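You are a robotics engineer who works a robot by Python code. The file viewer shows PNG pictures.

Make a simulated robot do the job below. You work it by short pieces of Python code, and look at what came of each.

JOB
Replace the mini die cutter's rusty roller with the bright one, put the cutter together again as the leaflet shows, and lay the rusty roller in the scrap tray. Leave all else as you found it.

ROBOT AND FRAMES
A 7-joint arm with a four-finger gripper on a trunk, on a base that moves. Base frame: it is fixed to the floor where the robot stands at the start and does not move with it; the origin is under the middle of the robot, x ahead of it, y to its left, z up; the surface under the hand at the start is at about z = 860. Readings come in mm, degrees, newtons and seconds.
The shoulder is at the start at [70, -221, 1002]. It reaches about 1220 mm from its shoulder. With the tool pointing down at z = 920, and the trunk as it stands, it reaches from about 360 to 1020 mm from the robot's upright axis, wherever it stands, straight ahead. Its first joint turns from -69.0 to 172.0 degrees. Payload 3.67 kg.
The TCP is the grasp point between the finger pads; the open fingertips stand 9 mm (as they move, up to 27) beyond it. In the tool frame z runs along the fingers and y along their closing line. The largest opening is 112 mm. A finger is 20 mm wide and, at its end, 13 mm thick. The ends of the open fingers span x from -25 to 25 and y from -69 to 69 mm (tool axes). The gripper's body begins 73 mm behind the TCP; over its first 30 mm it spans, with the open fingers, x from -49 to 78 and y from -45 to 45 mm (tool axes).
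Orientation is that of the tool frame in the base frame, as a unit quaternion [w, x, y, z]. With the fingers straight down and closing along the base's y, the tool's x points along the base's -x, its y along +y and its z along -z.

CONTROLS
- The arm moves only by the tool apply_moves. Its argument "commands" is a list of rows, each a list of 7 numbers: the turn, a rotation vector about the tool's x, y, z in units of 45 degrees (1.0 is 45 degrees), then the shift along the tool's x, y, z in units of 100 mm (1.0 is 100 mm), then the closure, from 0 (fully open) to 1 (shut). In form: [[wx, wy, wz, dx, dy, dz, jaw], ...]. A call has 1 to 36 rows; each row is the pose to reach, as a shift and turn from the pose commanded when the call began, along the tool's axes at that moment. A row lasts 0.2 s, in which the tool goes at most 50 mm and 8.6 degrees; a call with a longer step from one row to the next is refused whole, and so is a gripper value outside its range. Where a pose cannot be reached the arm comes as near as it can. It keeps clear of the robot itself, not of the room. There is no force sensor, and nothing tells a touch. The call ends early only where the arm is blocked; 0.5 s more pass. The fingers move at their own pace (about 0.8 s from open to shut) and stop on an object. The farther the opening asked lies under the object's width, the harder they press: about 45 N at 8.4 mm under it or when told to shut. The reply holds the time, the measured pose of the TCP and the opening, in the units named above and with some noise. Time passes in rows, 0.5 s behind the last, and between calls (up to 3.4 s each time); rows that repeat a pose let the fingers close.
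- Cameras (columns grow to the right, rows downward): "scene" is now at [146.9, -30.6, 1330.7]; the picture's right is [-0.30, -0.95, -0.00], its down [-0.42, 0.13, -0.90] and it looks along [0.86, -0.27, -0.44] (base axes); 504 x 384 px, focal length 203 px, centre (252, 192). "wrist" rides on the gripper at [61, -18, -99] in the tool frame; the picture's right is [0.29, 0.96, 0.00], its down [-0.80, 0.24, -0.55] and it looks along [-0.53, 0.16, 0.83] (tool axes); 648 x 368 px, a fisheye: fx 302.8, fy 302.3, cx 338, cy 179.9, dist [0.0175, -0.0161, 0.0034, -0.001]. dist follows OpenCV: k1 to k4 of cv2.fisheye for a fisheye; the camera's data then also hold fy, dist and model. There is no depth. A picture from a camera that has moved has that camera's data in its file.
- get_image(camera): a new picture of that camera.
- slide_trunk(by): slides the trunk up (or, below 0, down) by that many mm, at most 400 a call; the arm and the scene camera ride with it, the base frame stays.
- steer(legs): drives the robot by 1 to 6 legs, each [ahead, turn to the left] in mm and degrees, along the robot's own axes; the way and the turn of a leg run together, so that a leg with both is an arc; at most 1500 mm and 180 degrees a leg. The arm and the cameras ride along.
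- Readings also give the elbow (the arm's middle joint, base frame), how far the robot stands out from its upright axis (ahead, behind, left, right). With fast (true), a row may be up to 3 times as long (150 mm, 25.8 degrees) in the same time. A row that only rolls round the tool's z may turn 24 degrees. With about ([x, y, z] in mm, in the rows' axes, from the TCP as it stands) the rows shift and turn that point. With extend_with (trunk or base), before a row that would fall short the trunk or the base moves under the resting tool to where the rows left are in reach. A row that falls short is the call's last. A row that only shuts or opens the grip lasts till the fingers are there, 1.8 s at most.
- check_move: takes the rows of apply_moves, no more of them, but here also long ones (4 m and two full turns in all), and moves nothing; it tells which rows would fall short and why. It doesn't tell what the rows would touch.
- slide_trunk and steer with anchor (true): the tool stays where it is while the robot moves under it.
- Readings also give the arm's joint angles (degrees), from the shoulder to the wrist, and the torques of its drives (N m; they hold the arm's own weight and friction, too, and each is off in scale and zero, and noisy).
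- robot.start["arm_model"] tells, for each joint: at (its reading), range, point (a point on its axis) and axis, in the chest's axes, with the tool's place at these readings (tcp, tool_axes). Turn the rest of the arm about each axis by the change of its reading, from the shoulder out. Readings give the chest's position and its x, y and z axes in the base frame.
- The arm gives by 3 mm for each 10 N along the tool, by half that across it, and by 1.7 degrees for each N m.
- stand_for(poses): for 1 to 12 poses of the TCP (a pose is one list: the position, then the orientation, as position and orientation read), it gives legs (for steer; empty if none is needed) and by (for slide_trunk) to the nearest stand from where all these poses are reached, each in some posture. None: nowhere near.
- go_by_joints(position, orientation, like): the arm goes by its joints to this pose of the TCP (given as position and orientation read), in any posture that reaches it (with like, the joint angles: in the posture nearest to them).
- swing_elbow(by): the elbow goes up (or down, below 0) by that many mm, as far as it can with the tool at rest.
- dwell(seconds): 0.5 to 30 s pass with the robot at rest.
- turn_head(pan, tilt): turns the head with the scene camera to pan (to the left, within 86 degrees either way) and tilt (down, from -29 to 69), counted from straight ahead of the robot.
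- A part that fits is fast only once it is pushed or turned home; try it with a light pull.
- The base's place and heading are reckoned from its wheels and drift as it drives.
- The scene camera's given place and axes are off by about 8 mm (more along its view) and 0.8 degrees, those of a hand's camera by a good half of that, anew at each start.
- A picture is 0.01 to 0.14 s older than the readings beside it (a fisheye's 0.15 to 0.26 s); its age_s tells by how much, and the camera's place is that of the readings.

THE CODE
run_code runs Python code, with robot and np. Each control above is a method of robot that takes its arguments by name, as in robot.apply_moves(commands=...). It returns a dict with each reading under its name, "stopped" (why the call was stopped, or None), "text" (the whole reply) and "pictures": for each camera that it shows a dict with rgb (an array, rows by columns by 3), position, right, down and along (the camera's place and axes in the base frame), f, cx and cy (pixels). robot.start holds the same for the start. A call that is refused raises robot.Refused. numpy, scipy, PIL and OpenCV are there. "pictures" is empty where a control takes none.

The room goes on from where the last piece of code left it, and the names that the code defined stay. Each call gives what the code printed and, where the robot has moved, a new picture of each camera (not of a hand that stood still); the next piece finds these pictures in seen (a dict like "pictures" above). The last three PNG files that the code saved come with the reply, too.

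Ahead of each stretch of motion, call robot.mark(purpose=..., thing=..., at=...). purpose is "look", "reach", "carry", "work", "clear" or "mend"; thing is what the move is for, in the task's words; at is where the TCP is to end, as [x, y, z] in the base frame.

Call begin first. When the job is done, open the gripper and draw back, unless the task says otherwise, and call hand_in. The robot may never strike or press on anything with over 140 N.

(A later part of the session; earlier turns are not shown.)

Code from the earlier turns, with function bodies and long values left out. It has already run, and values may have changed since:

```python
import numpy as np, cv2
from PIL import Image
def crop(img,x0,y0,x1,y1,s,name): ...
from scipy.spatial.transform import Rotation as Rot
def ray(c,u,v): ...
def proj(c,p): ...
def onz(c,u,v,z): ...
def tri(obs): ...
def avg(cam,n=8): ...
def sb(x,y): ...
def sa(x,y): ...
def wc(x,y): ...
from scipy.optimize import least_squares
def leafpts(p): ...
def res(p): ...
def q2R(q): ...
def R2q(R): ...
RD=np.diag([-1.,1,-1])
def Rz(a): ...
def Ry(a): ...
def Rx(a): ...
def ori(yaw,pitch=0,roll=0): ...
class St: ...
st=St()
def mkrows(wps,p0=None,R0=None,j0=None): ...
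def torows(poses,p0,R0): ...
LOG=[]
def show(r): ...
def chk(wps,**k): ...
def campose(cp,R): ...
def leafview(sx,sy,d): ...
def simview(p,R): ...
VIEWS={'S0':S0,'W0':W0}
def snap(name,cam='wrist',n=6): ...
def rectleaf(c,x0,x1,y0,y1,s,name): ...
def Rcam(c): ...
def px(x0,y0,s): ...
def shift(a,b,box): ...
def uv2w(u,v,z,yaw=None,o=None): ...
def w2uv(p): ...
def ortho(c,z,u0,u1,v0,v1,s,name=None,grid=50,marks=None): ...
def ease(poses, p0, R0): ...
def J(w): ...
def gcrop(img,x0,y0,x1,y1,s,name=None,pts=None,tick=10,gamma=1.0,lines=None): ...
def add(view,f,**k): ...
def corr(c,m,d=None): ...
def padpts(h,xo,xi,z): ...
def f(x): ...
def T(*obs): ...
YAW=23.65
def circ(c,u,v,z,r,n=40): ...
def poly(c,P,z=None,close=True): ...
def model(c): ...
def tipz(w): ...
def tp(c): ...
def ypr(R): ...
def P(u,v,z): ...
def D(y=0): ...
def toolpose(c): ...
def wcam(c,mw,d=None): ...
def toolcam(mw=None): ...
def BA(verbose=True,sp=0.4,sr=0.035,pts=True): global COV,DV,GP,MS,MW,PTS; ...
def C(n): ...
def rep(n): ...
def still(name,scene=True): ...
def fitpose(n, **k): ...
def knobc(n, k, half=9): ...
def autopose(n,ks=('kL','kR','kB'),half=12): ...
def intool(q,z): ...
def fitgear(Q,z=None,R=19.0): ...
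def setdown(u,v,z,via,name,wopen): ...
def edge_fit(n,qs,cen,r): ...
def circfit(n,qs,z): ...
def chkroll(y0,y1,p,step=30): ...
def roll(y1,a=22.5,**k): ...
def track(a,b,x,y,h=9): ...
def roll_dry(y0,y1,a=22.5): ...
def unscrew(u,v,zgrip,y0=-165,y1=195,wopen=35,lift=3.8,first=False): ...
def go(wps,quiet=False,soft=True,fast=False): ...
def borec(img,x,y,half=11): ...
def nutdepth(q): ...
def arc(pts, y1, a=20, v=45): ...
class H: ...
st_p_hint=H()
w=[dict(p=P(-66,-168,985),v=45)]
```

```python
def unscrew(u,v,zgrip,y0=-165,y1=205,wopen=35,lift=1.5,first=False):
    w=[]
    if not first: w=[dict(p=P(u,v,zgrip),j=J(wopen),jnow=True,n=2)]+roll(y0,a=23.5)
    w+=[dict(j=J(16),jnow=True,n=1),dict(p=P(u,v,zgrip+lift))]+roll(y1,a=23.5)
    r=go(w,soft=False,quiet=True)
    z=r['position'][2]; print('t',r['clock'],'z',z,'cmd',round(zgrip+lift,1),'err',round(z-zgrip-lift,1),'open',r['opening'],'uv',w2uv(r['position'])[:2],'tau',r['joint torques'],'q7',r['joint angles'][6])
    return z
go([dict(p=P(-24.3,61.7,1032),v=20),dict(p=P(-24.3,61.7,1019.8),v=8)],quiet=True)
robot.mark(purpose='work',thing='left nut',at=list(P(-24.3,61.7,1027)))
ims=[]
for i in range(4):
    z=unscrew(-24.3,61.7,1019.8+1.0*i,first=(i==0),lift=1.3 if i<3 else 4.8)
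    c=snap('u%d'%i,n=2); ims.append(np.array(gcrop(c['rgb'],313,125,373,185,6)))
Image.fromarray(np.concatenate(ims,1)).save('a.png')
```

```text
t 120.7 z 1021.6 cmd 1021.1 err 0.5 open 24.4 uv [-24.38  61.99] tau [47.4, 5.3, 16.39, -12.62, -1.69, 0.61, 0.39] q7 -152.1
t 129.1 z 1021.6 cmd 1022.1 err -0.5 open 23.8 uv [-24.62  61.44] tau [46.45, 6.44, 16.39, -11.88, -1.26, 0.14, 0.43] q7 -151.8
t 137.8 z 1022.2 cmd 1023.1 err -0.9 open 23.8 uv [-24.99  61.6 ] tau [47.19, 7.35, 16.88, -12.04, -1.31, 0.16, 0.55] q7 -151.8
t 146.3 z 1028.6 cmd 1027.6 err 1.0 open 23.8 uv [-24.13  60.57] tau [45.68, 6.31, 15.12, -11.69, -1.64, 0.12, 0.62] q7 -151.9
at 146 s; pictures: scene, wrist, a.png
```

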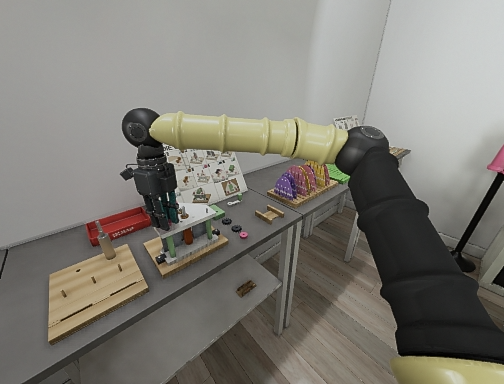

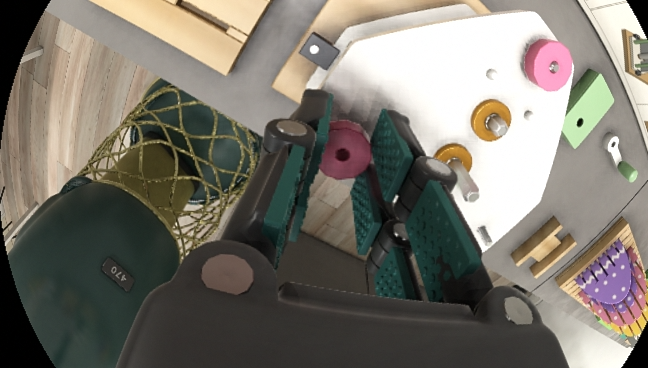

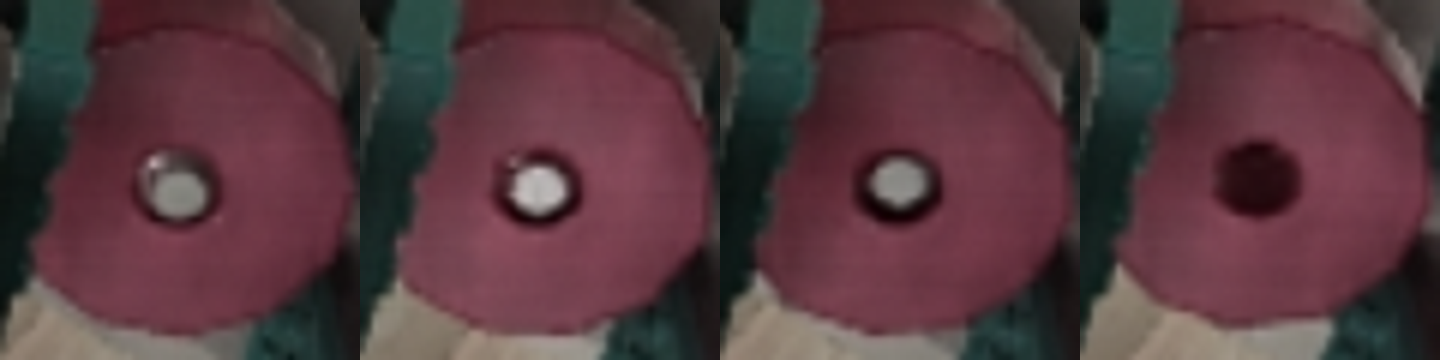

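```python
robot.mark(purpose='carry',thing='left nut',at=list(P(-12,198,908.6)))
go([dict(p=P(-24.3,61.7,1044),v=8),dict(p=P(-24.3,61.7,1056),v=14)]+[],soft=False,quiet=True)
go(arc([P(-16,175,1050),P(-12,198,975)],15)+[dict(p=P(-12,198,921),v=28),dict(p=P(-12,198,908.6),v=6)],fast=True)
snap('n2a')
go([dict(j=J(42),jnow=True,n=2)],quiet=True); snap('n2b')
for n in ['n2a','n2b']:
    q=borec(VIEWS[n]['rgb'],342.5,156); print(n,q,nutdepth(q))
gcrop(VIEWS['n2b']['rgb'],0,0,648,368,2,'a.png')
robot.mark(purpose='clear',thing='left nut',at=list(P(-12,198,950)))
go([dict(p=P(-12,198,955),v=28)],soft=False,quiet=True)
robot.mark(purpose='reach',thing='rear nut',at=list(P(79.4,-0.6,1020)))
go(arc([P(-8,185,1050),P(50,90,1075),P(79.4,-0.4,1072),P(79.4,-0.4,1052)],-165,a=20),fast=True)
still('m1'); autopose('m1',('kB',))
gcrop(VIEWS['m1']['rgb'],260,60,420,220,5,'b.png')
chkroll(-165,210,P(79.4,-0.6,1021),15)
```

```text
t 150.9 pos [609.9 177.6 908.2] err [ 0.22  0.34 -0.4 ] rot err [-0.08  0.22  0.14] open 23.8 stopped None
   q [135.0, 2.8, 55.4, 102.4, -44.6, -59.1, 32.9] tau [40.0, 12.36, 9.6, -13.78, -0.05, 0.92, 0.64] chest z 1003.0
n2a [343.97 151.99] [-0.2   1.02 23.42]
n2b [343.75 153.43] [-0.2   0.87 21.9 ]
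t 155.0 pos [ 774.6   31.4 1050. ] err [ 1.61 -0.78 -2.  ] rot err [-0.08  0.22 -0.22] open 42.0 stopped None
   q [152.1, -13.2, 13.2, 83.4, 5.6, -66.6, 157.2] tau [40.99, 17.96, -5.0, -19.46, -0.03, 0.78, 0.47] chest z 1003.3
m1 dv [-0.93 -0.88  0.55 -0.01  0.01  0.  ] res [-0.08  0.43]
m1 actual uvz [  79.56   -1.72 1050.73] cmd [  79.4   -0.4 1052. ] ypr [-165.09   -0.15   -0.16] open 42.0 tau [ 40.8   16.91  -4.61 -19.02  -0.1    0.86   0.52]
every row is in reach
at 155 s; pictures: scene, wrist, a.png, b.png
```

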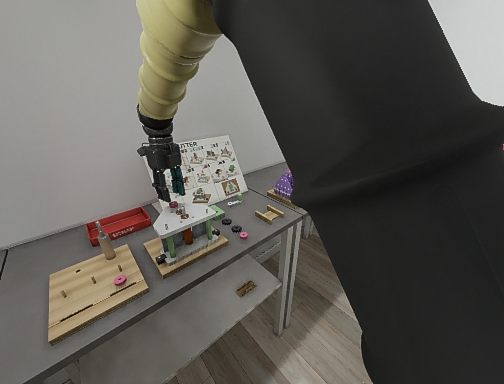

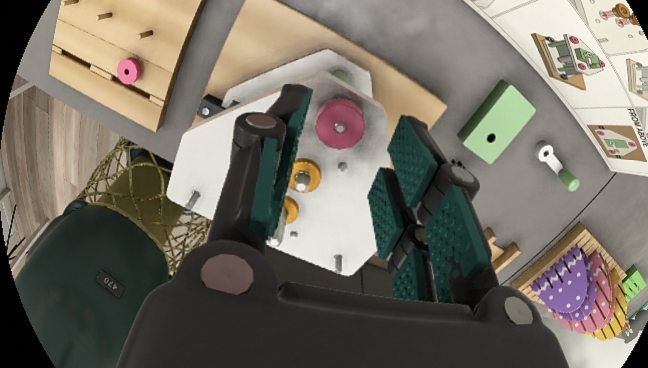

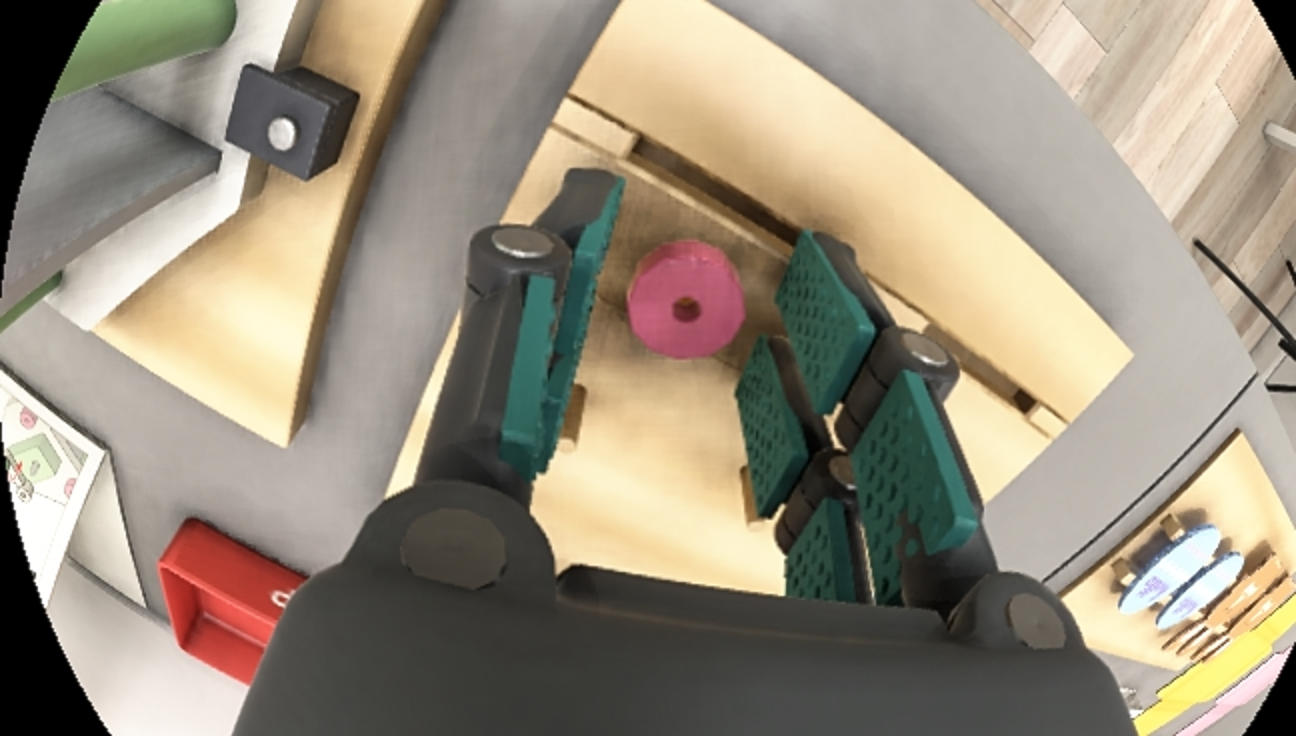

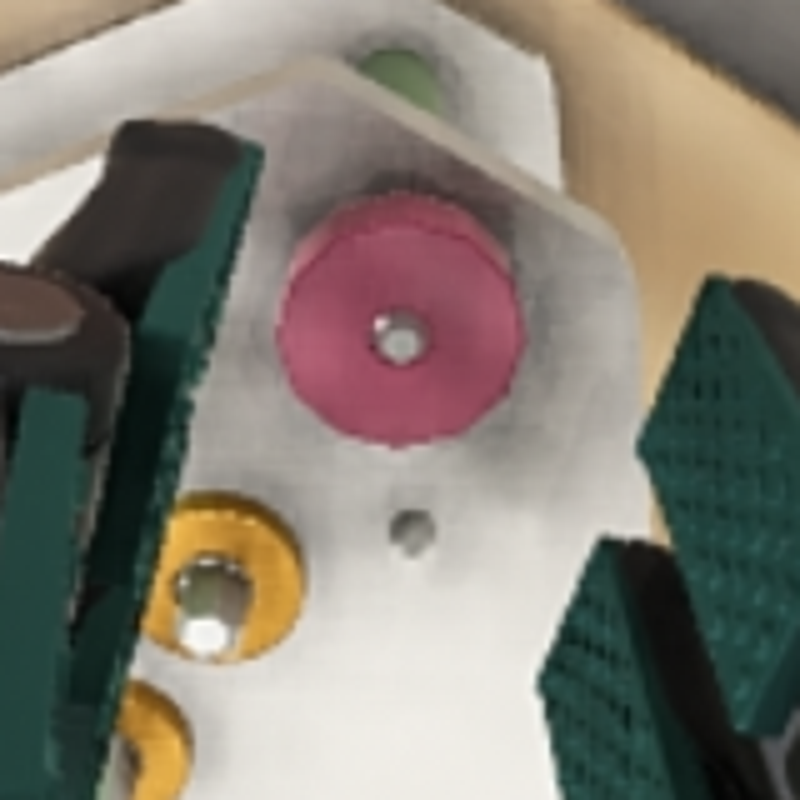

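```python
go([dict(p=P(79.3,0,1032),v=20,j=J(35),jnow=True),dict(p=P(79.3,-0.1,1020.5),v=8)],quiet=True)
robot.mark(purpose='work',thing='rear nut',at=list(P(79.3,-0.2,1027)))
ims=[]
for i in range(4):
    z=unscrew(79.3,-0.3,1020.4+0.9*i,first=(i==0),lift=1.3 if i<3 else 4.8,wopen=32)
    c=snap('u%d'%i,n=2); ims.append(np.array(gcrop(c['rgb'],303,125,383,245,4.4)))
Image.fromarray(np.concatenate(ims,1)).save('a.png')
```

```text
t 161.1 z 1020.3 cmd 1021.7 err -1.4 open 24.5 uv [79.8   0.75] tau [52.42, 7.23, 16.69, -12.0, -1.27, 0.48, 0.55] q7 -166.3
t 169.6 z 1022.0 cmd 1022.6 err -0.6 open 23.8 uv [79.96 -0.63] tau [52.2, 7.92, 16.76, -12.31, -1.37, 0.38, 0.54] q7 -166.4
t 178.1 z 1022.5 cmd 1023.5 err -1.0 open 24.2 uv [79.92 -0.72] tau [51.33, 7.69, 16.26, -11.3, -1.34, 0.47, 0.47] q7 -166.0
t 186.6 z 1028.4 cmd 1027.9 err 0.5 open 24.4 uv [79.38 -1.47] tau [50.04, 5.86, 16.34, -9.25, -0.7, 0.43, 0.59] q7 -166.2
at 187 s; pictures: scene, wrist, a.png
```

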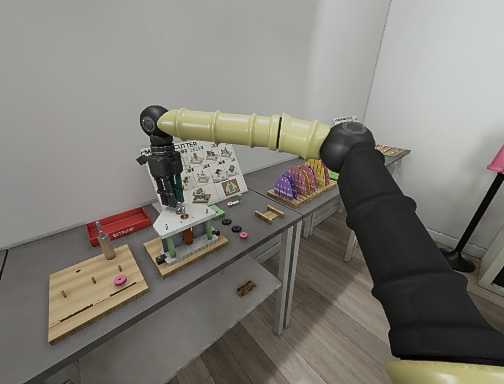

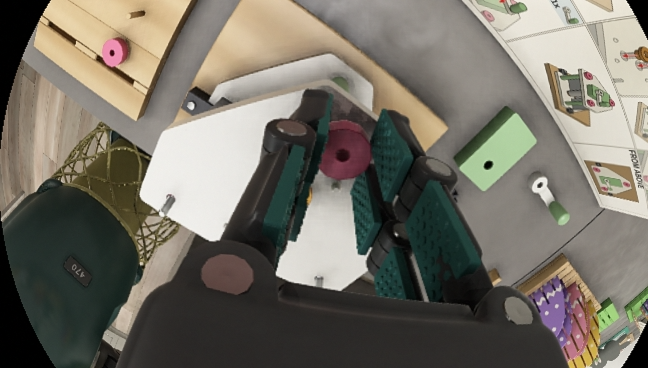

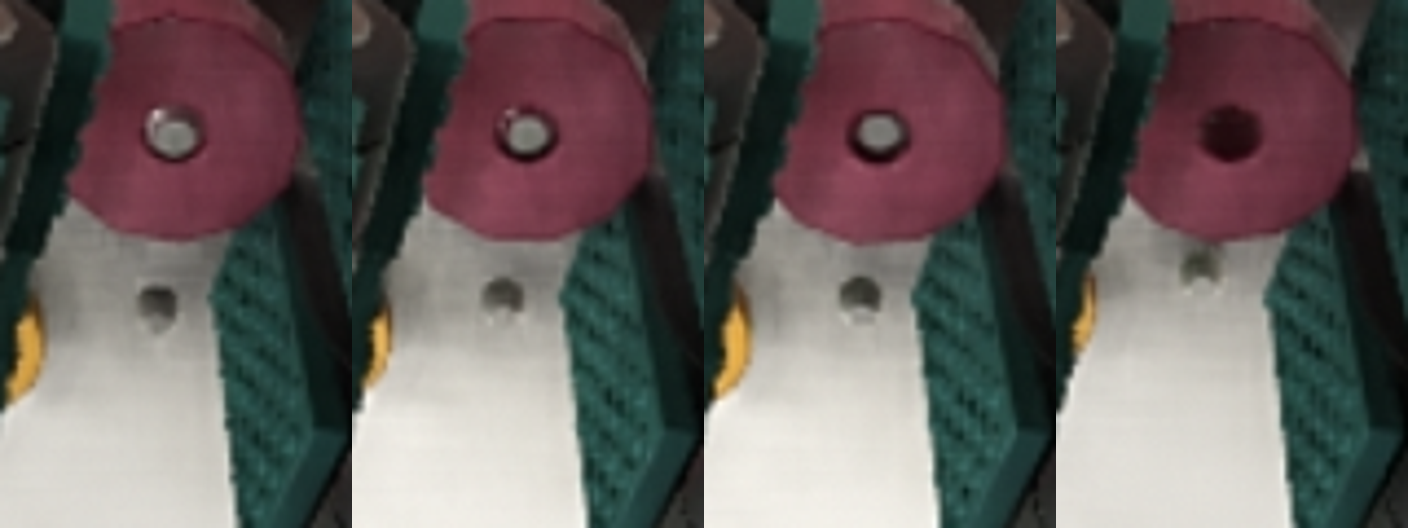

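```python
robot.mark(purpose='carry',thing='rear nut',at=list(P(-12,266,908.6)))
go([dict(p=P(79.3,-0.3,1044),v=8),dict(p=P(79.3,-0.3,1062),v=18)],soft=False,quiet=True)
go(arc([P(40,110,1072),P(-8,245,1030),P(-12,266,975)],15)+[dict(p=P(-12,266,921),v=28),dict(p=P(-12,266,908.4),v=6)],fast=True)
snap('n3a')
go([dict(j=J(42),jnow=True,n=2)],quiet=True); snap('n3b')
gcrop(VIEWS['k0']['rgb'],55,0,145,75,12,'a.png')
gcrop(VIEWS['k6']['rgb'],535,60,630,170,10,'b.png')
gcrop(VIEWS['k8']['rgb'],470,160,570,260,10,'c.png');
```

```text
t 191.3 pos [583.4 240.2 908.6] err [1.   0.65 0.2 ] rot err [-0.11 -0.04 -0.11] open 24.4 stopped None
   q [140.3, -6.5, 52.6, 99.7, -34.1, -54.6, 30.3] tau [38.36, 19.98, 7.0, -14.7, -0.19, 0.86, 0.59] chest z 1002.6
at 192 s; pictures: scene, wrist, a.png, b.png, c.png
```

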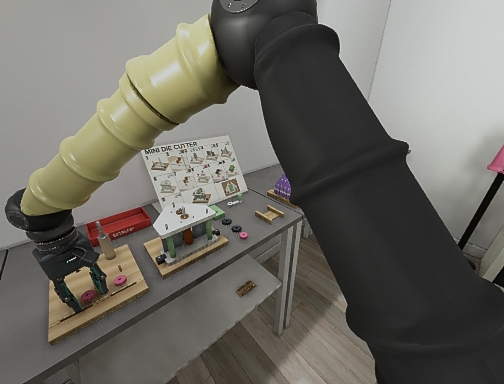

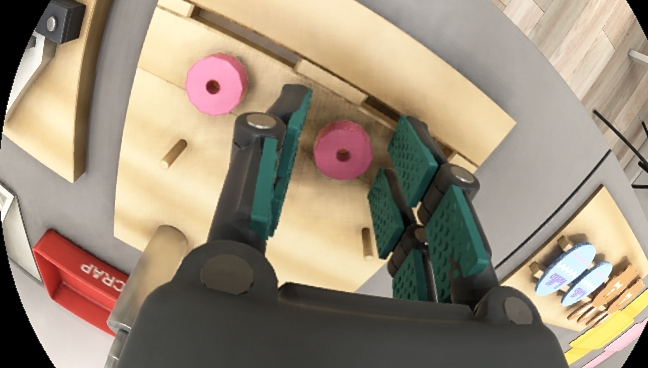

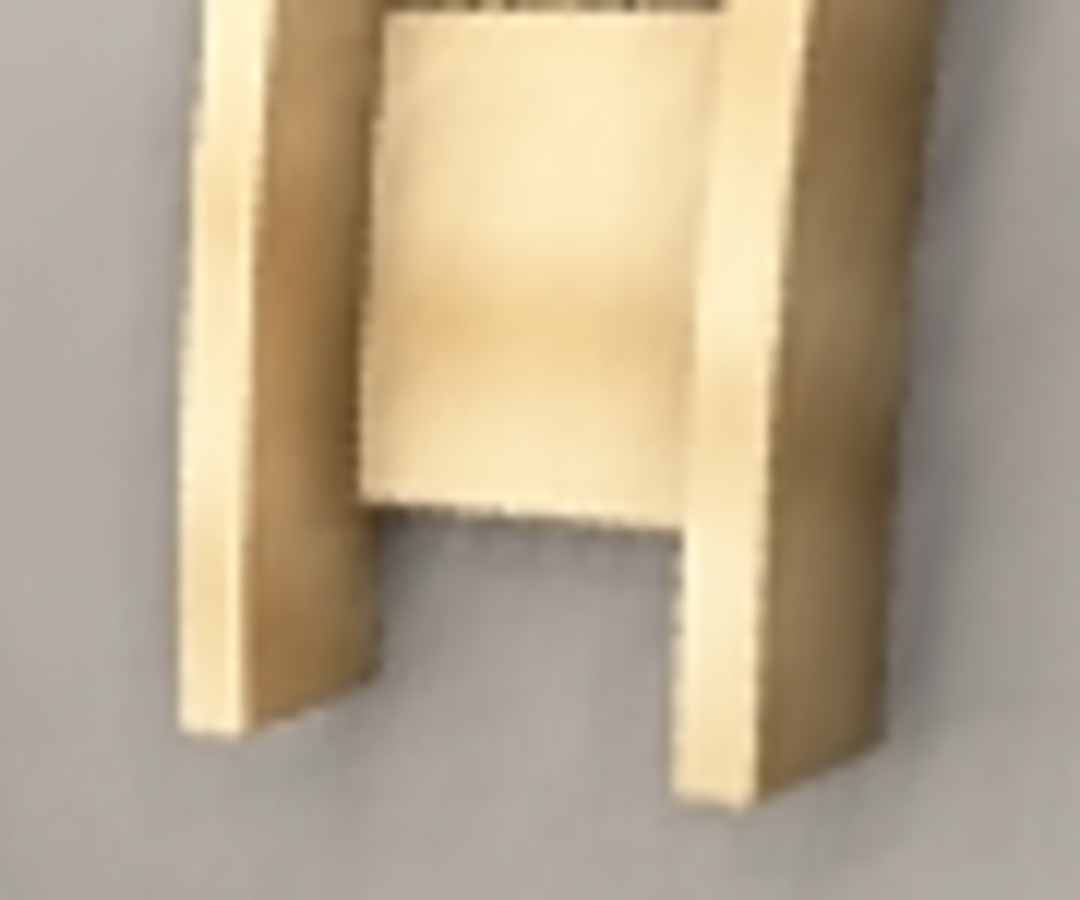

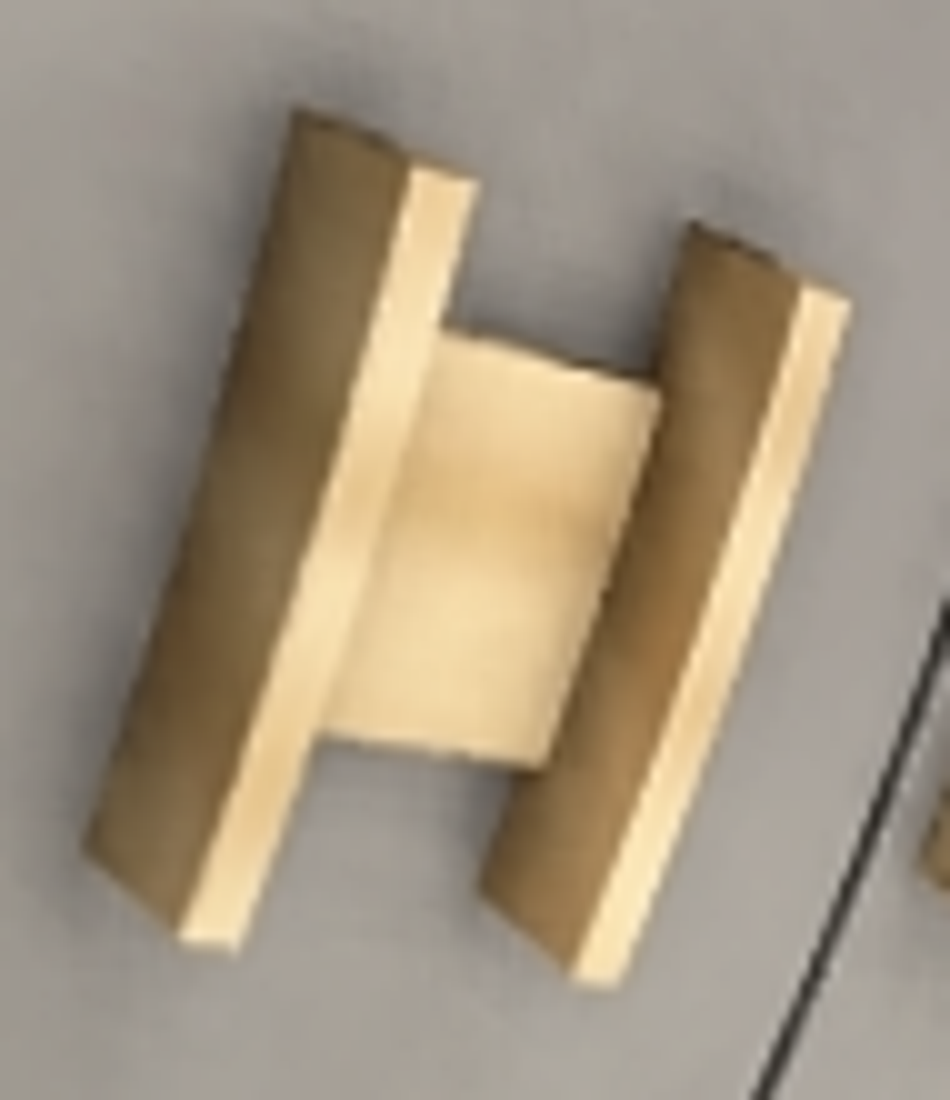

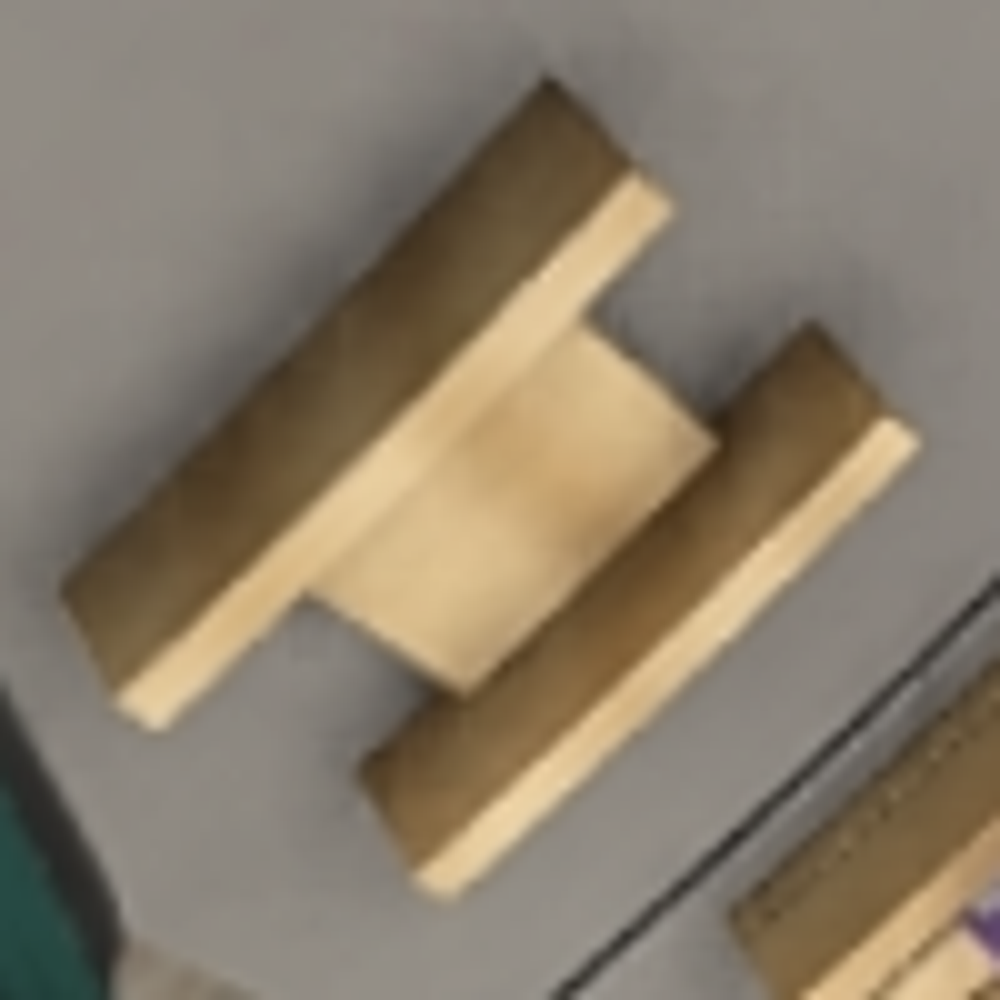

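```python
f0=px(55,0,12);f6b=px(535,60,10);f8=px(470,160,10);fs=px(240,190,14)
# (view, px, end(0 front,1 back), side(0 Lout,1 Lin,2 Rin,3 Rout), top?)
CO=[('k0',f0(673,797),1,1,1),('k0',f0(755,806),1,0,1),('k0',f0(887,742),1,0,0),('k0',f0(180,733),1,3,1),('k0',f0(243,739),1,2,1),('k0',f0(378,677),1,2,0),
('k6',f6b(413,163),1,0,1),('k6',f6b(481,180),1,1,1),('k6',f6b(298,105),1,0,0),('k6',f6b(177,938),0,0,1),('k6',f6b(240,950),0,1,1),('k6',f6b(82,850),0,0,0),
('k6',f6b(802,283),1,2,1),('k6',f6b(853,297),1,3,1),('k6',f6b(695,220),1,2,0),('k6',f6b(572,980),0,2,1),('k6',f6b(622,988),0,3,1),('k6',f6b(478,890),0,2,0),
('k8',f8(637,170),1,0,1),('k8',f8(680,208),1,1,1),('k8',f8(548,72),1,0,0),('k8',f8(115,703),0,0,1),('k8',f8(158,735),0,1,1),('k8',f8(57,592),0,0,0),
('k8',f8(888,413),1,2,1),('k8',f8(925,440),1,3,1),('k8',f8(812,318),1,2,0),('k8',f8(413,878),0,2,1),('k8',f8(447,902),0,3,1),('k8',f8(358,772),0,2,0)]
def crad(x,e,s,t): return uv2w(x[e],x[2+s],x[6+t])
s=least_squares(lambda x:np.r_[np.concatenate([proj(C(n),crad(x,e,sd,t))-q for n,q,e,sd,t in CO]),(x[6]-859.2)/1.5],[-70,20,-300,-310,-370,-380,859,885]); CR=s.x; print(CR,np.abs(s.fun).max())
def cradlines(c): return [poly(c,[(CR[0],CR[a]),(CR[1],CR[a]),(CR[1],CR[a+1]),(CR[0],CR[a+1])],z) for a in (2,4) for z in CR[6:]]
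gcrop(VIEWS['n1b']['rgb'],0,0,160,190,6,'a.png',lines=cradlines(C('n1b')))
gcrop(VIEWS['cr3']['rgb'],540,40,648,220,6,'b.png',lines=cradlines(C('cr3')))
ortho(C('k6'),859.2,-150,120,-480,-100,3,'c.png');
```

```text
[ -77.22   12.17 -294.75 -304.84 -364.72 -374.58  859.31  880.21] 1.0392770220453258
at 192 s; pictures: a.png, b.png, c.png
```

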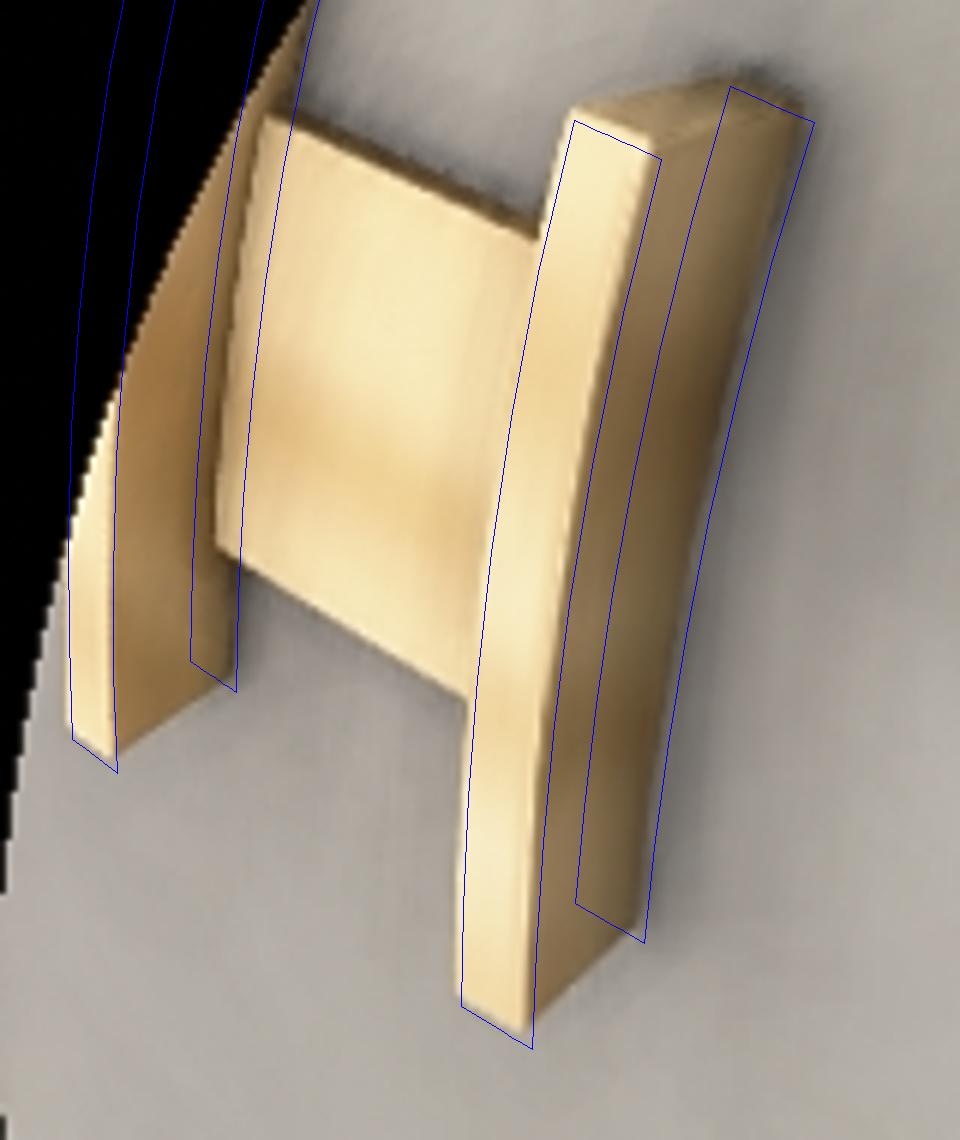

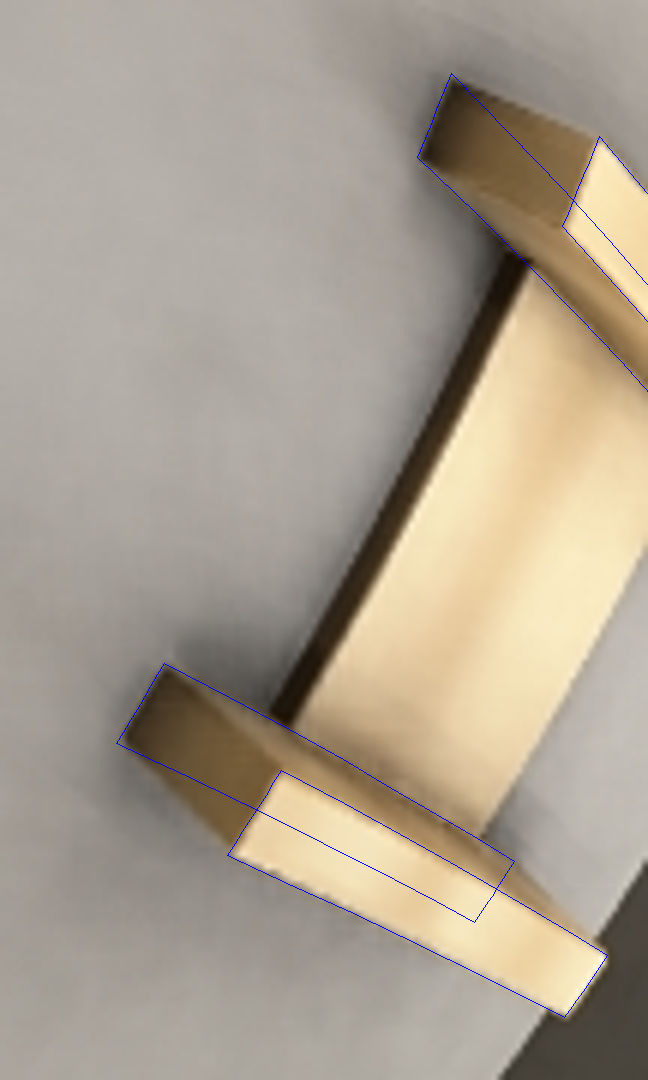

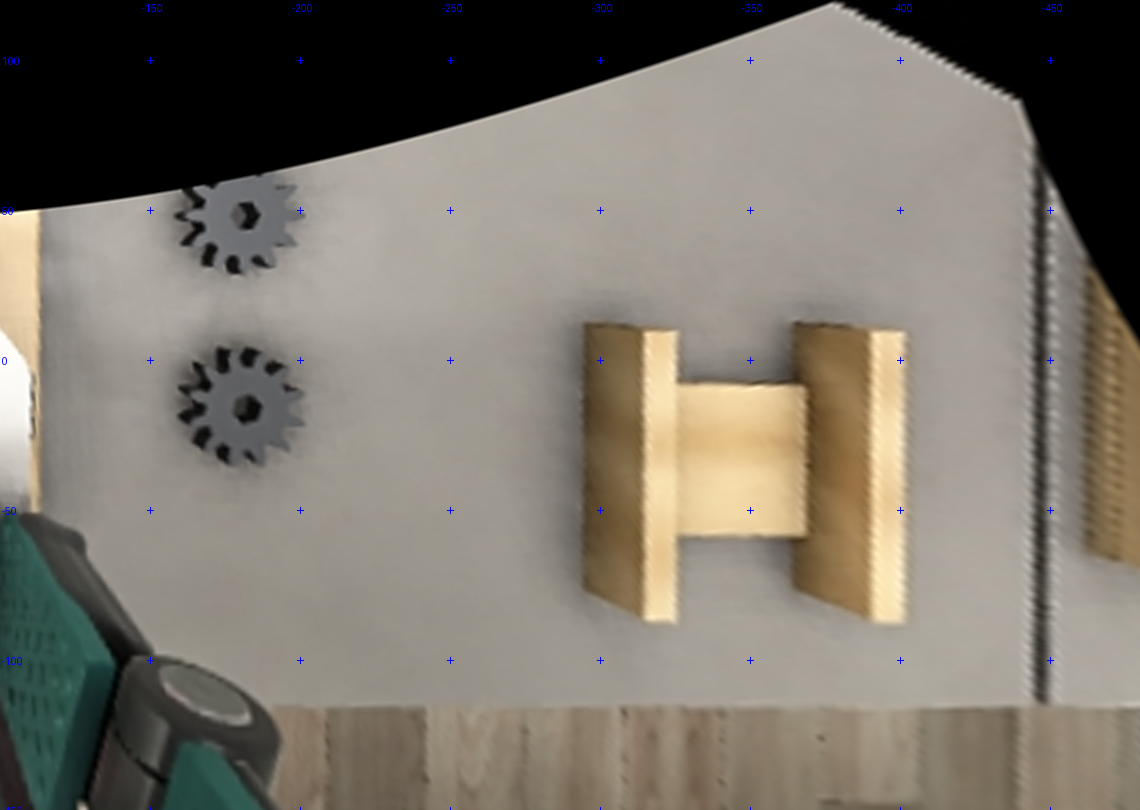

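```python
def HO(s=-1,pitch=90,yaw=0,roll_=0): return Rz(YAW+yaw)@Rx(roll_)@Ry(-pitch)@Rz(90*s)@RD
print(Rz(-YAW)@HO(-1))
for s_ in (-1,1):
    print('option',s_)
    chk([dict(p=P(-20,262,980),R=D(15)),dict(p=P(-90,140,1030),R=HO(s_,45)),dict(p=P(-105,0,985),R=HO(s_)),dict(p=P(-51,0,981.5)),dict(p=P(-51,0,1045)),dict(p=P(-126,-335,1030)),dict(p=P(-126,-335,886)),dict(p=P(-170,-335,886))])
AM=robot.start['arm_model']
def fk(q):
    pts=[np.array(p,float) for p in AM['point']]+[np.array(AM['tcp'],float)]; ax=[np.array(a,float)/np.linalg.norm(a) for a in AM['axis']]; R=np.array(AM['tool_axes']).T
    for i in range(7):
        Q=Rot.from_rotvec(ax[i]*np.radians(q[i]-AM['at'][i])).as_matrix()
        for k in range(i+1,8): pts[k]=pts[i]+Q@(pts[k]-pts[i])
        for k in range(i+1,7): ax[k]=Q@ax[k]
        R=Q@R
    return np.array(pts),R,np.array(ax)
def ik(p,R,q0,cz=1002.5,w=0.02):
    lo,hi=np.array(AM['range']).T
    def f(q):
        pts,RR,_=fk(q); return np.r_[pts[7]+[0,0,cz]-p,200*Rot.from_matrix(RR@R.T).as_rotvec(),w*(q-q0)]
    s=least_squares(f,np.clip(q0,lo+1,hi-1),bounds=(lo,hi)); return s.x,np.abs(s.fun[:6]).max(),fk(s.x)[0]+[0,0,cz]
for s_ in (-1,1):
    q=np.array(st.last['joint angles'])
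    for p,R in [(P(-20,262,980),D(15)),(P(-90,140,1030),HO(s_,45)),(P(-105,0,985),HO(s_)),(P(-51,0,981.5),HO(s_)),(P(-51,0,1045),HO(s_)),(P(-126,-335,1030),HO(s_)),(P(-126,-335,886),HO(s_))]:
        q,e,pts=ik(p,R,q); print(s_,q.round(),round(e,2),'elbow',pts[3].round(),'wrist',pts[5].round())
# plate thickness from k1
f1=px(440,120,7); c=C('k1')
for qs in ([f1(0,135),f1(400,258),f1(700,372)],[f1(0,82),f1(400,222),f1(690,338)]):
    print([w2uv(c['position']+ray(c,*q)*((-43-w2uv(c['position'])[0])/(Rz(-YAW)@ray(c,*q))[0])) for q in qs])
print([w2uv(onz(c,*q,987.5)) for q in [f1(0,135),f1(400,258),f1(700,372)]])
```

```text
[[-0.  0.  1.]
 [ 1.  0. -0.]
 [-0.  1. -0.]]
option -1
would fall short: row 3, 4, 5, 6, 7, 8 (row 3: joint 4, 7 at its end (1 is at the shoulder); short by 79.0 mm and 28.0 degrees; another posture of the arm reaches the last pose; with extend_with the robot looks for a place from which the rows are in reach)
option 1
would fall short: row 3, 4, 5, 6, 7, 8 (row 3: joint 4 at its end (1 is at the shoulder); short by 80.0 mm and 26.0 degrees; another posture of the arm reaches the last pose; with extend_with the robot looks for a place from which the rows are in reach)
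-1 [144.  -3.  56.  98. -32. -61.  29.] 0.0 elbow [ 392. -161. 1408.] wrist [ 577.  233. 1201.]
-1 [170.   5.  41. 131. -78. -18. 172.] 13.69 elbow [ 187. -245. 1510.] wrist [ 433.   32. 1202.]
-1 [  38.   33.  147.  144. -164.  -67.  129.] 31.46 elbow [ 367. -491.  670.] wrist [ 443. -147.  999.]
-1 [  39.   30.  147.  141. -164.  -69.  126.] 19.05 elbow [ 381. -462.  661.] wrist [ 462. -132. 1002.]
-1 [  47.   29.  145.  141. -164.  -75.  131.] 9.59 elbow [ 433. -455.  710.] wrist [ 456. -121. 1057.]
-1 [  39.   84.  147.  129. -158.  -20.  157.] 0.01 elbow [ 138. -737.  967.] wrist [ 516. -446. 1030.]
-1 [  26.   82.  147.  126. -164.  -15.  155.] 22.56 elbow [ 140. -733.  930.] wrist [ 531. -452.  919.]
1 [144.  -3.  56.  98. -32. -61.  29.] 0.0 elbow [ 392. -161. 1408.] wrist [ 577.  233. 1201.]
1 [ 154.   19.   56.  133. -100.  -41.    7.] 0.01 elbow [ 308. -361. 1445.] wrist [ 418.   30. 1187.]
1 [  38.   33.  147.  144. -164.  -67.  -51.] 31.46 elbow [ 367. -491.  670.] wrist [ 443. -147.  999.]
1 [  39.   30.  147.  141. -164.  -69.  -54.] 19.04 elbow [ 382. -462.  661.] wrist [ 462. -132. 1002.]
1 [  47.   29.  145.  141. -164.  -75.  -49.] 9.57 elbow [ 433. -455.  710.] wrist [ 456. -121. 1057.]
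1 [  39.   84.  147.  129. -158.  -20.  -23.] 0.01 elbow [ 138. -737.  967.] wrist [ 516. -446. 1030.]
1 [  26.   82.  147.  126. -164.  -15.  -25.] 22.56 elbow [ 140. -733.  930.] wrist [ 531. -452.  919.]
[array([-43.  , -16.63, 989.82]), array([-43.  ,  23.21, 986.66]), array([-43.  ,  60.79, 986.83])]
[array([-43.  , -12.57, 977.95]), array([-43.  ,  28.35, 977.72]), array([-43.  ,  65.71, 978.72])]
[array([-42.19, -15.45, 987.5 ]), array([-43.29,  22.54, 987.5 ]), array([-43.23,  60.06, 987.5 ])]
at 192 s; pictures: scene, wrist
```

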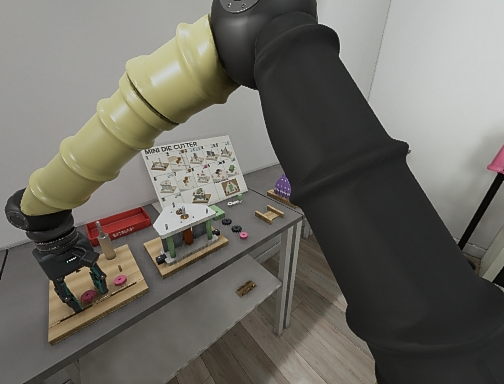

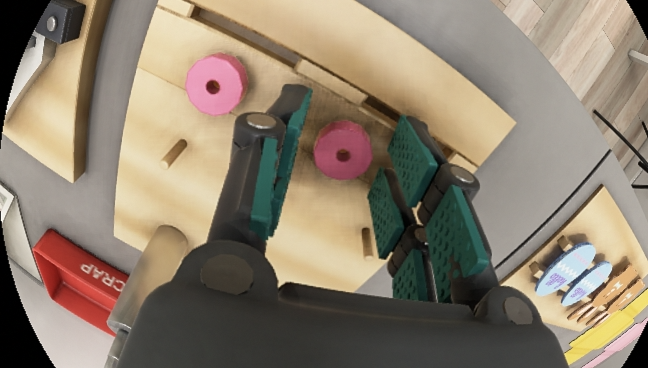

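```python
PL=[(-100,0,985),(-51,0,982.5),(-51,0,1040),(-126,-335,1030),(-126,-335,886),(-165,-335,886)]
for s_ in (-1,1):
    print(robot.stand_for(poses=[list(P(*p))+R2q(HO(s_)) for p in PL]))
lo,hi=np.array(AM['range']).T
rng=np.random.default_rng(0)
def best(p,R,cz,q0=None,n=12):
    out=[]
    for i in range(n):
        qs=rng.uniform(lo+5,hi-5) if (q0 is None or i) else q0
        def f(q):
            pts,RR,_=fk(q); m=(q-(lo+hi)/2)/((hi-lo)/2)
            return np.r_[pts[7]+[0,0,cz]-p,200*Rot.from_matrix(RR@R.T).as_rotvec(),0.3*m**3]
        s=least_squares(f,qs,bounds=(lo,hi),max_nfev=60)
        if np.abs(s.fun[:6]).max()<.3: out.append((np.minimum(s.x-lo,hi-s.x).min().round(),s.x.round(),(fk(s.x)[0][3]+[0,0,cz]).round()))
    out.sort(key=lambda o:-o[0]); return out
for dz in (-300,200,300,380):
    print('trunk',dz)
    for p in (PL[0],PL[2],PL[4]):
        o=best(P(*p),HO(1),1002.5+dz,n=8); seen_=[]
        for e in o:
            if all(np.abs(e[1]-x).max()>25 for x in seen_): seen_.append(e[1]); print('  ',p,*e)
```

```text
{'stopped': None, 'text': 'legs: [[-75.0, 0.0]]\nby: 0.0', 'legs': [[-75.0, 0.0]], 'by': 0.0, 'pictures': {}}
{'stopped': None, 'text': 'legs: [[-75.0, 0.0]]\nby: 0.0', 'legs': [[-75.0, 0.0]], 'by': 0.0, 'pictures': {}}
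trunk -300
   (-100, 0, 985) 9.0 [ 127.   51.   93.  135. -138.  -63.   -6.] [ 353. -602.  919.]
   (-100, 0, 985) 7.0 [ 163.   43.   54.  135.   36.   46. -160.] [ 208. -558. 1076.]
   (-51, 0, 1040) 14.0 [110.  43. 115. 126.  44.  71. 158.] [ 444. -552.  853.]
   (-51, 0, 1040) 12.0 [ -32.  135. -109.  126. -136.  -50.    3.] [ 289. -562. 1031.]
   (-51, 0, 1040) 5.0 [ 160.   40.   57.  126.   41.   43. -167.] [ 231. -534. 1087.]
   (-126, -335, 886) 20.0 [ -42.   97. -117.  124. -129.  -23.  -36.] [ 149. -733.  766.]
   (-126, -335, 886) 20.0 [ 125.   83.   76.  124. -128.  -24.  -39.] [ 154. -733.  752.]
   (-126, -335, 886) 20.0 [150.  81.  49. 124.  48.  21. 147.] [ 143. -731.  782.]
   (-126, -335, 886) 20.0 [ 96.  83. 108. 124.  55.  27. 136.] [ 166. -733.  724.]
   (-126, -335, 886) 9.0 [161.  -9. -37. 124. -55.  79. -43.] [ 265. -161. 1182.]
   (-126, -335, 886) 0.0 [  60.   -5. -147.  124.   34.  108.   65.] [ 537. -201.  472.]
trunk 200
   (-100, 0, 985) 4.0 [ 91.  44.  53. 140. 146. -79.  23.] [ 466. -560. 1189.]
   (-100, 0, 985) 4.0 [  97.   40.   46.  140.  -33.   83. -151.] [ 485. -535. 1229.]
   (-100, 0, 985) 4.0 [ 27.  46. 122. 140. 152. -54. -21.] [ 263. -574.  870.]
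   (-100, 0, 985) 4.0 [ 32.  48. 117. 140. -29.  56. 164.] [ 284. -586.  897.]
   (-51, 0, 1040) 6.0 [ 86.  46.  69. 138. 156. -71.  15.] [ 453. -573. 1166.]
   (-51, 0, 1040) 6.0 [ 119.   23.   32.  138.  -20.   86. -130.] [ 509. -407. 1413.]
   (-51, 0, 1040) 5.0 [ 49.  47. 109. 138. -21.  61. 167.] [ 367. -576.  963.]
   (-126, -335, 886) 28.0 [ 40.  77. 107. 116. 106. -30.  52.] [ 177. -719. 1091.]
   (-126, -335, 886) 28.0 [110.  63.  21. 116. 112. -56.  65.] [ 313. -679. 1255.]
   (-126, -335, 886) 28.0 [ 111.   62.   20.  116.  -68.   57. -114.] [ 321. -674. 1262.]
   (-126, -335, 886) 12.0 [  16.   73.  135.  116.  -73.   23. -133.] [ 144. -710. 1038.]
   (-126, -335, 886) 4.0 [  10.  -10. -143.  116.   63.   70.   29.] [ 186. -149.  700.]
trunk 300
   (-100, 0, 985) 12.0 [ 101.   20.   26.  132.  -33.   98. -131.] [ 561. -386. 1361.]
   (-100, 0, 985) 12.0 [ 57.  50.  79. 132. 134. -66.  12.] [ 370. -595. 1097.]
   (-100, 0, 985) 5.0 [ 18.  45. 122. 132. -42.  46. 167.] [ 210. -565.  937.]
   (-51, 0, 1040) 12.0 [ 19.  38. 130. 132. -28.  45. 152.] [ 235. -518.  907.]
   (-51, 0, 1040) 12.0 [ 73.  46.  71. 132. 144. -69.  15.] [ 436. -570. 1175.]
   (-51, 0, 1040) 12.0 [  94.   36.   46.  132.  -34.   81. -148.] [ 507. -505. 1308.]
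   (-51, 0, 1040) 12.0 [ 22.  39. 128. 132. 151. -46. -25.] [ 247. -528.  920.]
   (-126, -335, 886) 36.0 [ 58.  71.  77. 108.  99. -43.  61.] [ 240. -700. 1187.]
   (-126, -335, 886) 36.0 [  76.   68.   54.  108.  -77.   50. -117.] [ 283. -691. 1228.]
   (-126, -335, 886) 30.0 [ 103.   37.    3.  108.  -58.   85. -102.] [ 487. -529. 1359.]
   (-126, -335, 886) 18.0 [ 16.  67. 129. 108.  90. -27.  59.] [ 154. -689. 1089.]
trunk 380
   (-100, 0, 985) 19.0 [ 55.  47.  72. 125. 126. -67.  19.] [ 377. -577. 1157.]
   (-100, 0, 985) 19.0 [  89.   25.   30.  125.  -41.   95. -136.] [ 549. -421. 1339.]
   (-51, 0, 1040) 19.0 [ 59.  46.  78. 125. 134. -64.  15.] [ 398. -568. 1174.]
   (-51, 0, 1040) 19.0 [ 20.  40. 123. 125. 138. -42. -13.] [ 229. -534.  997.]
   (-51, 0, 1040) 19.0 [  98.   20.   29.  125.  -33.   93. -131.] [ 564. -385. 1418.]
   (-51, 0, 1040) 17.0 [  74.   41.   60.  125.  -44.   73. -155.] [ 462. -540. 1253.]
   (-126, -335, 886) 45.0 [  71.   61.   50.   99.  -79.   58. -113.] [ 327. -661. 1272.]
   (-126, -335, 886) 30.0 [  92.   37.    9.   99.  -60.   85. -102.] [ 488. -532. 1359.]
   (-126, -335, 886) 11.0 [   8.   59.  136.   99. -108.   25. -109.] [ 137. -653. 1098.]
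   (-126, -335, 886) 0.0 [   2.   -7. -146.   99. -101.  -58. -172.] [ 117. -178.  865.]
at 192 s; pictures: scene, wrist
```

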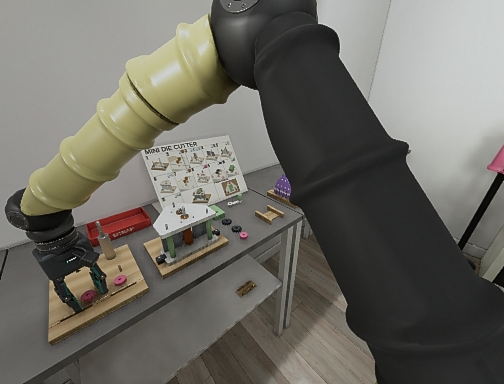

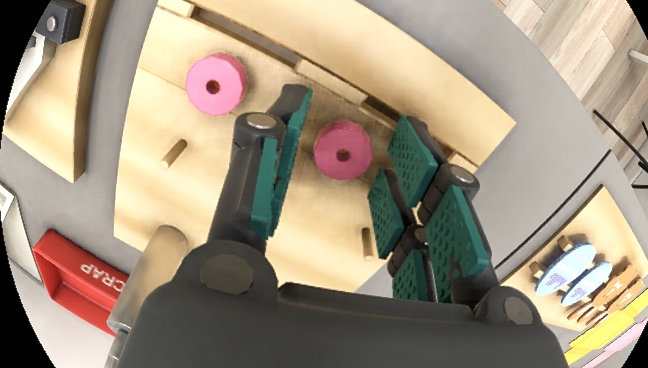

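```python
def ikpref(p,R,cz,q0,wq=0.05):
    def f(q):
        pts,RR,_=fk(q); m=(q-(lo+hi)/2)/((hi-lo)/2)
        return np.r_[pts[7]+[0,0,cz]-p,200*Rot.from_matrix(RR@R.T).as_rotvec(),0.3*m**3,0.002*(q-q0)]
    s=least_squares(f,q0,bounds=(lo,hi)); return s.x,np.abs(s.fun[:6]).max()
def simpath(q0,q1,cz,n=10,extra=[]):
    for t in np.linspace(0,1,n+1):
        q=q0+(q1-q0)*t; pts,R,_=fk(q); pts=pts+[0,0,cz]
        print(round(t,1),'tcp',w2uv(pts[7]).round(),'tip',w2uv(pts[7]+27*R[:,2]).round(),'cam',w2uv(pts[7]+R@MW[:3]).round(),'wrist',w2uv(pts[5]).round(),'elbow',w2uv(pts[3]).round(),[w2uv(pts[7]+R@e).round() for e in extra])
CZ=1002.6+330
q0=np.array(st.last['joint angles'])
qH,e=ikpref(P(-112,0,984),HO(-1),CZ,np.array([101,20,26,130,-33,90,49.])); print(qH,e)
simpath(q0,qH,CZ)
q=qH
for p in PL:
    q,e=ikpref(P(*p),HO(-1),CZ,q); print(p,q.round(),round(e,2))
```

```text
[ 79.79  40.16  47.65 130.73 -46.44  82.32  28.85] 0.0001669349856001645
0.0 tcp [ -11.  265. 1238.] tip [ -11.  265. 1211.] cam [ -68.  228. 1342.] wrist [ -11.  266. 1459.] elbow [-315.   -9. 1713.] []
0.1 tcp [   4.  269. 1195.] tip [   6.  275. 1169.] cam [ -60.  212. 1284.] wrist [ -11.  220. 1411.] elbow [-293.  -64. 1678.] []
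0.2 tcp [  16.  271. 1160.] tip [  20.  283. 1136.] cam [ -58.  200. 1230.] wrist [ -18.  177. 1358.] elbow [-277. -118. 1636.] []
0.3 tcp [  24.  268. 1132.] tip [  31.  284. 1111.] cam [ -61.  191. 1181.] wrist [ -32.  138. 1302.] elbow [-268. -168. 1589.] []
0.4 tcp [  27.  257. 1108.] tip [  38.  275. 1092.] cam [ -68.  183. 1136.] wrist [ -55.  104. 1246.] elbow [-267. -215. 1538.] []
0.5 tcp [  27.  236. 1088.] tip [  40.  256. 1076.] cam [ -80.  173. 1097.] wrist [ -86.   75. 1191.] elbow [-273. -258. 1484.] []
0.6 tcp [  20.  205. 1069.] tip [  37.  224. 1061.] cam [ -96.  160. 1063.] wrist [-124.   51. 1138.] elbow [-288. -296. 1429.] []
0.7 tcp [   4.  164. 1049.] tip [  25.  180. 1044.] cam [-117.  143. 1033.] wrist [-169.   31. 1090.] elbow [-311. -329. 1375.] []
0.8 tcp [ -21.  114. 1028.] tip [   3.  126. 1026.] cam [-143.  121. 1006.] wrist [-219.   17. 1047.] elbow [-341. -358. 1324.] []
0.9 tcp [ -60.   58. 1006.] tip [ -33.   65. 1005.] cam [-176.   94.  983.] wrist [-275.    6. 1012.] elbow [-379. -382. 1277.] []
1.0 tcp [-112.   -0.  984.] tip [-85.  -0. 984.] cam [-216.   64.  962.] wrist [-333.   -0.  984.] elbow [-423. -401. 1235.] []
(-100, 0, 985) [ 70.  45.  61. 130. -48.  74.  22.] 0.0
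(-51, 0, 982.5) [ 66.  44.  68. 125. -45.  69.  21.] 0.0
(-51, 0, 1040) [ 68.  46.  72. 130. -40.  68.  16.] 0.0
(-126, -335, 1030) [ 77.  77.  66. 117. -71.  38.  56.] 0.0
(-126, -335, 886) [ 68.  67.  61. 105. -80.  50.  64.] 0.0
(-165, -335, 886) [ 69.  70.  58. 107. -82.  52.  65.] 0.0
at 192 s; pictures: none, as the robot has not moved
```

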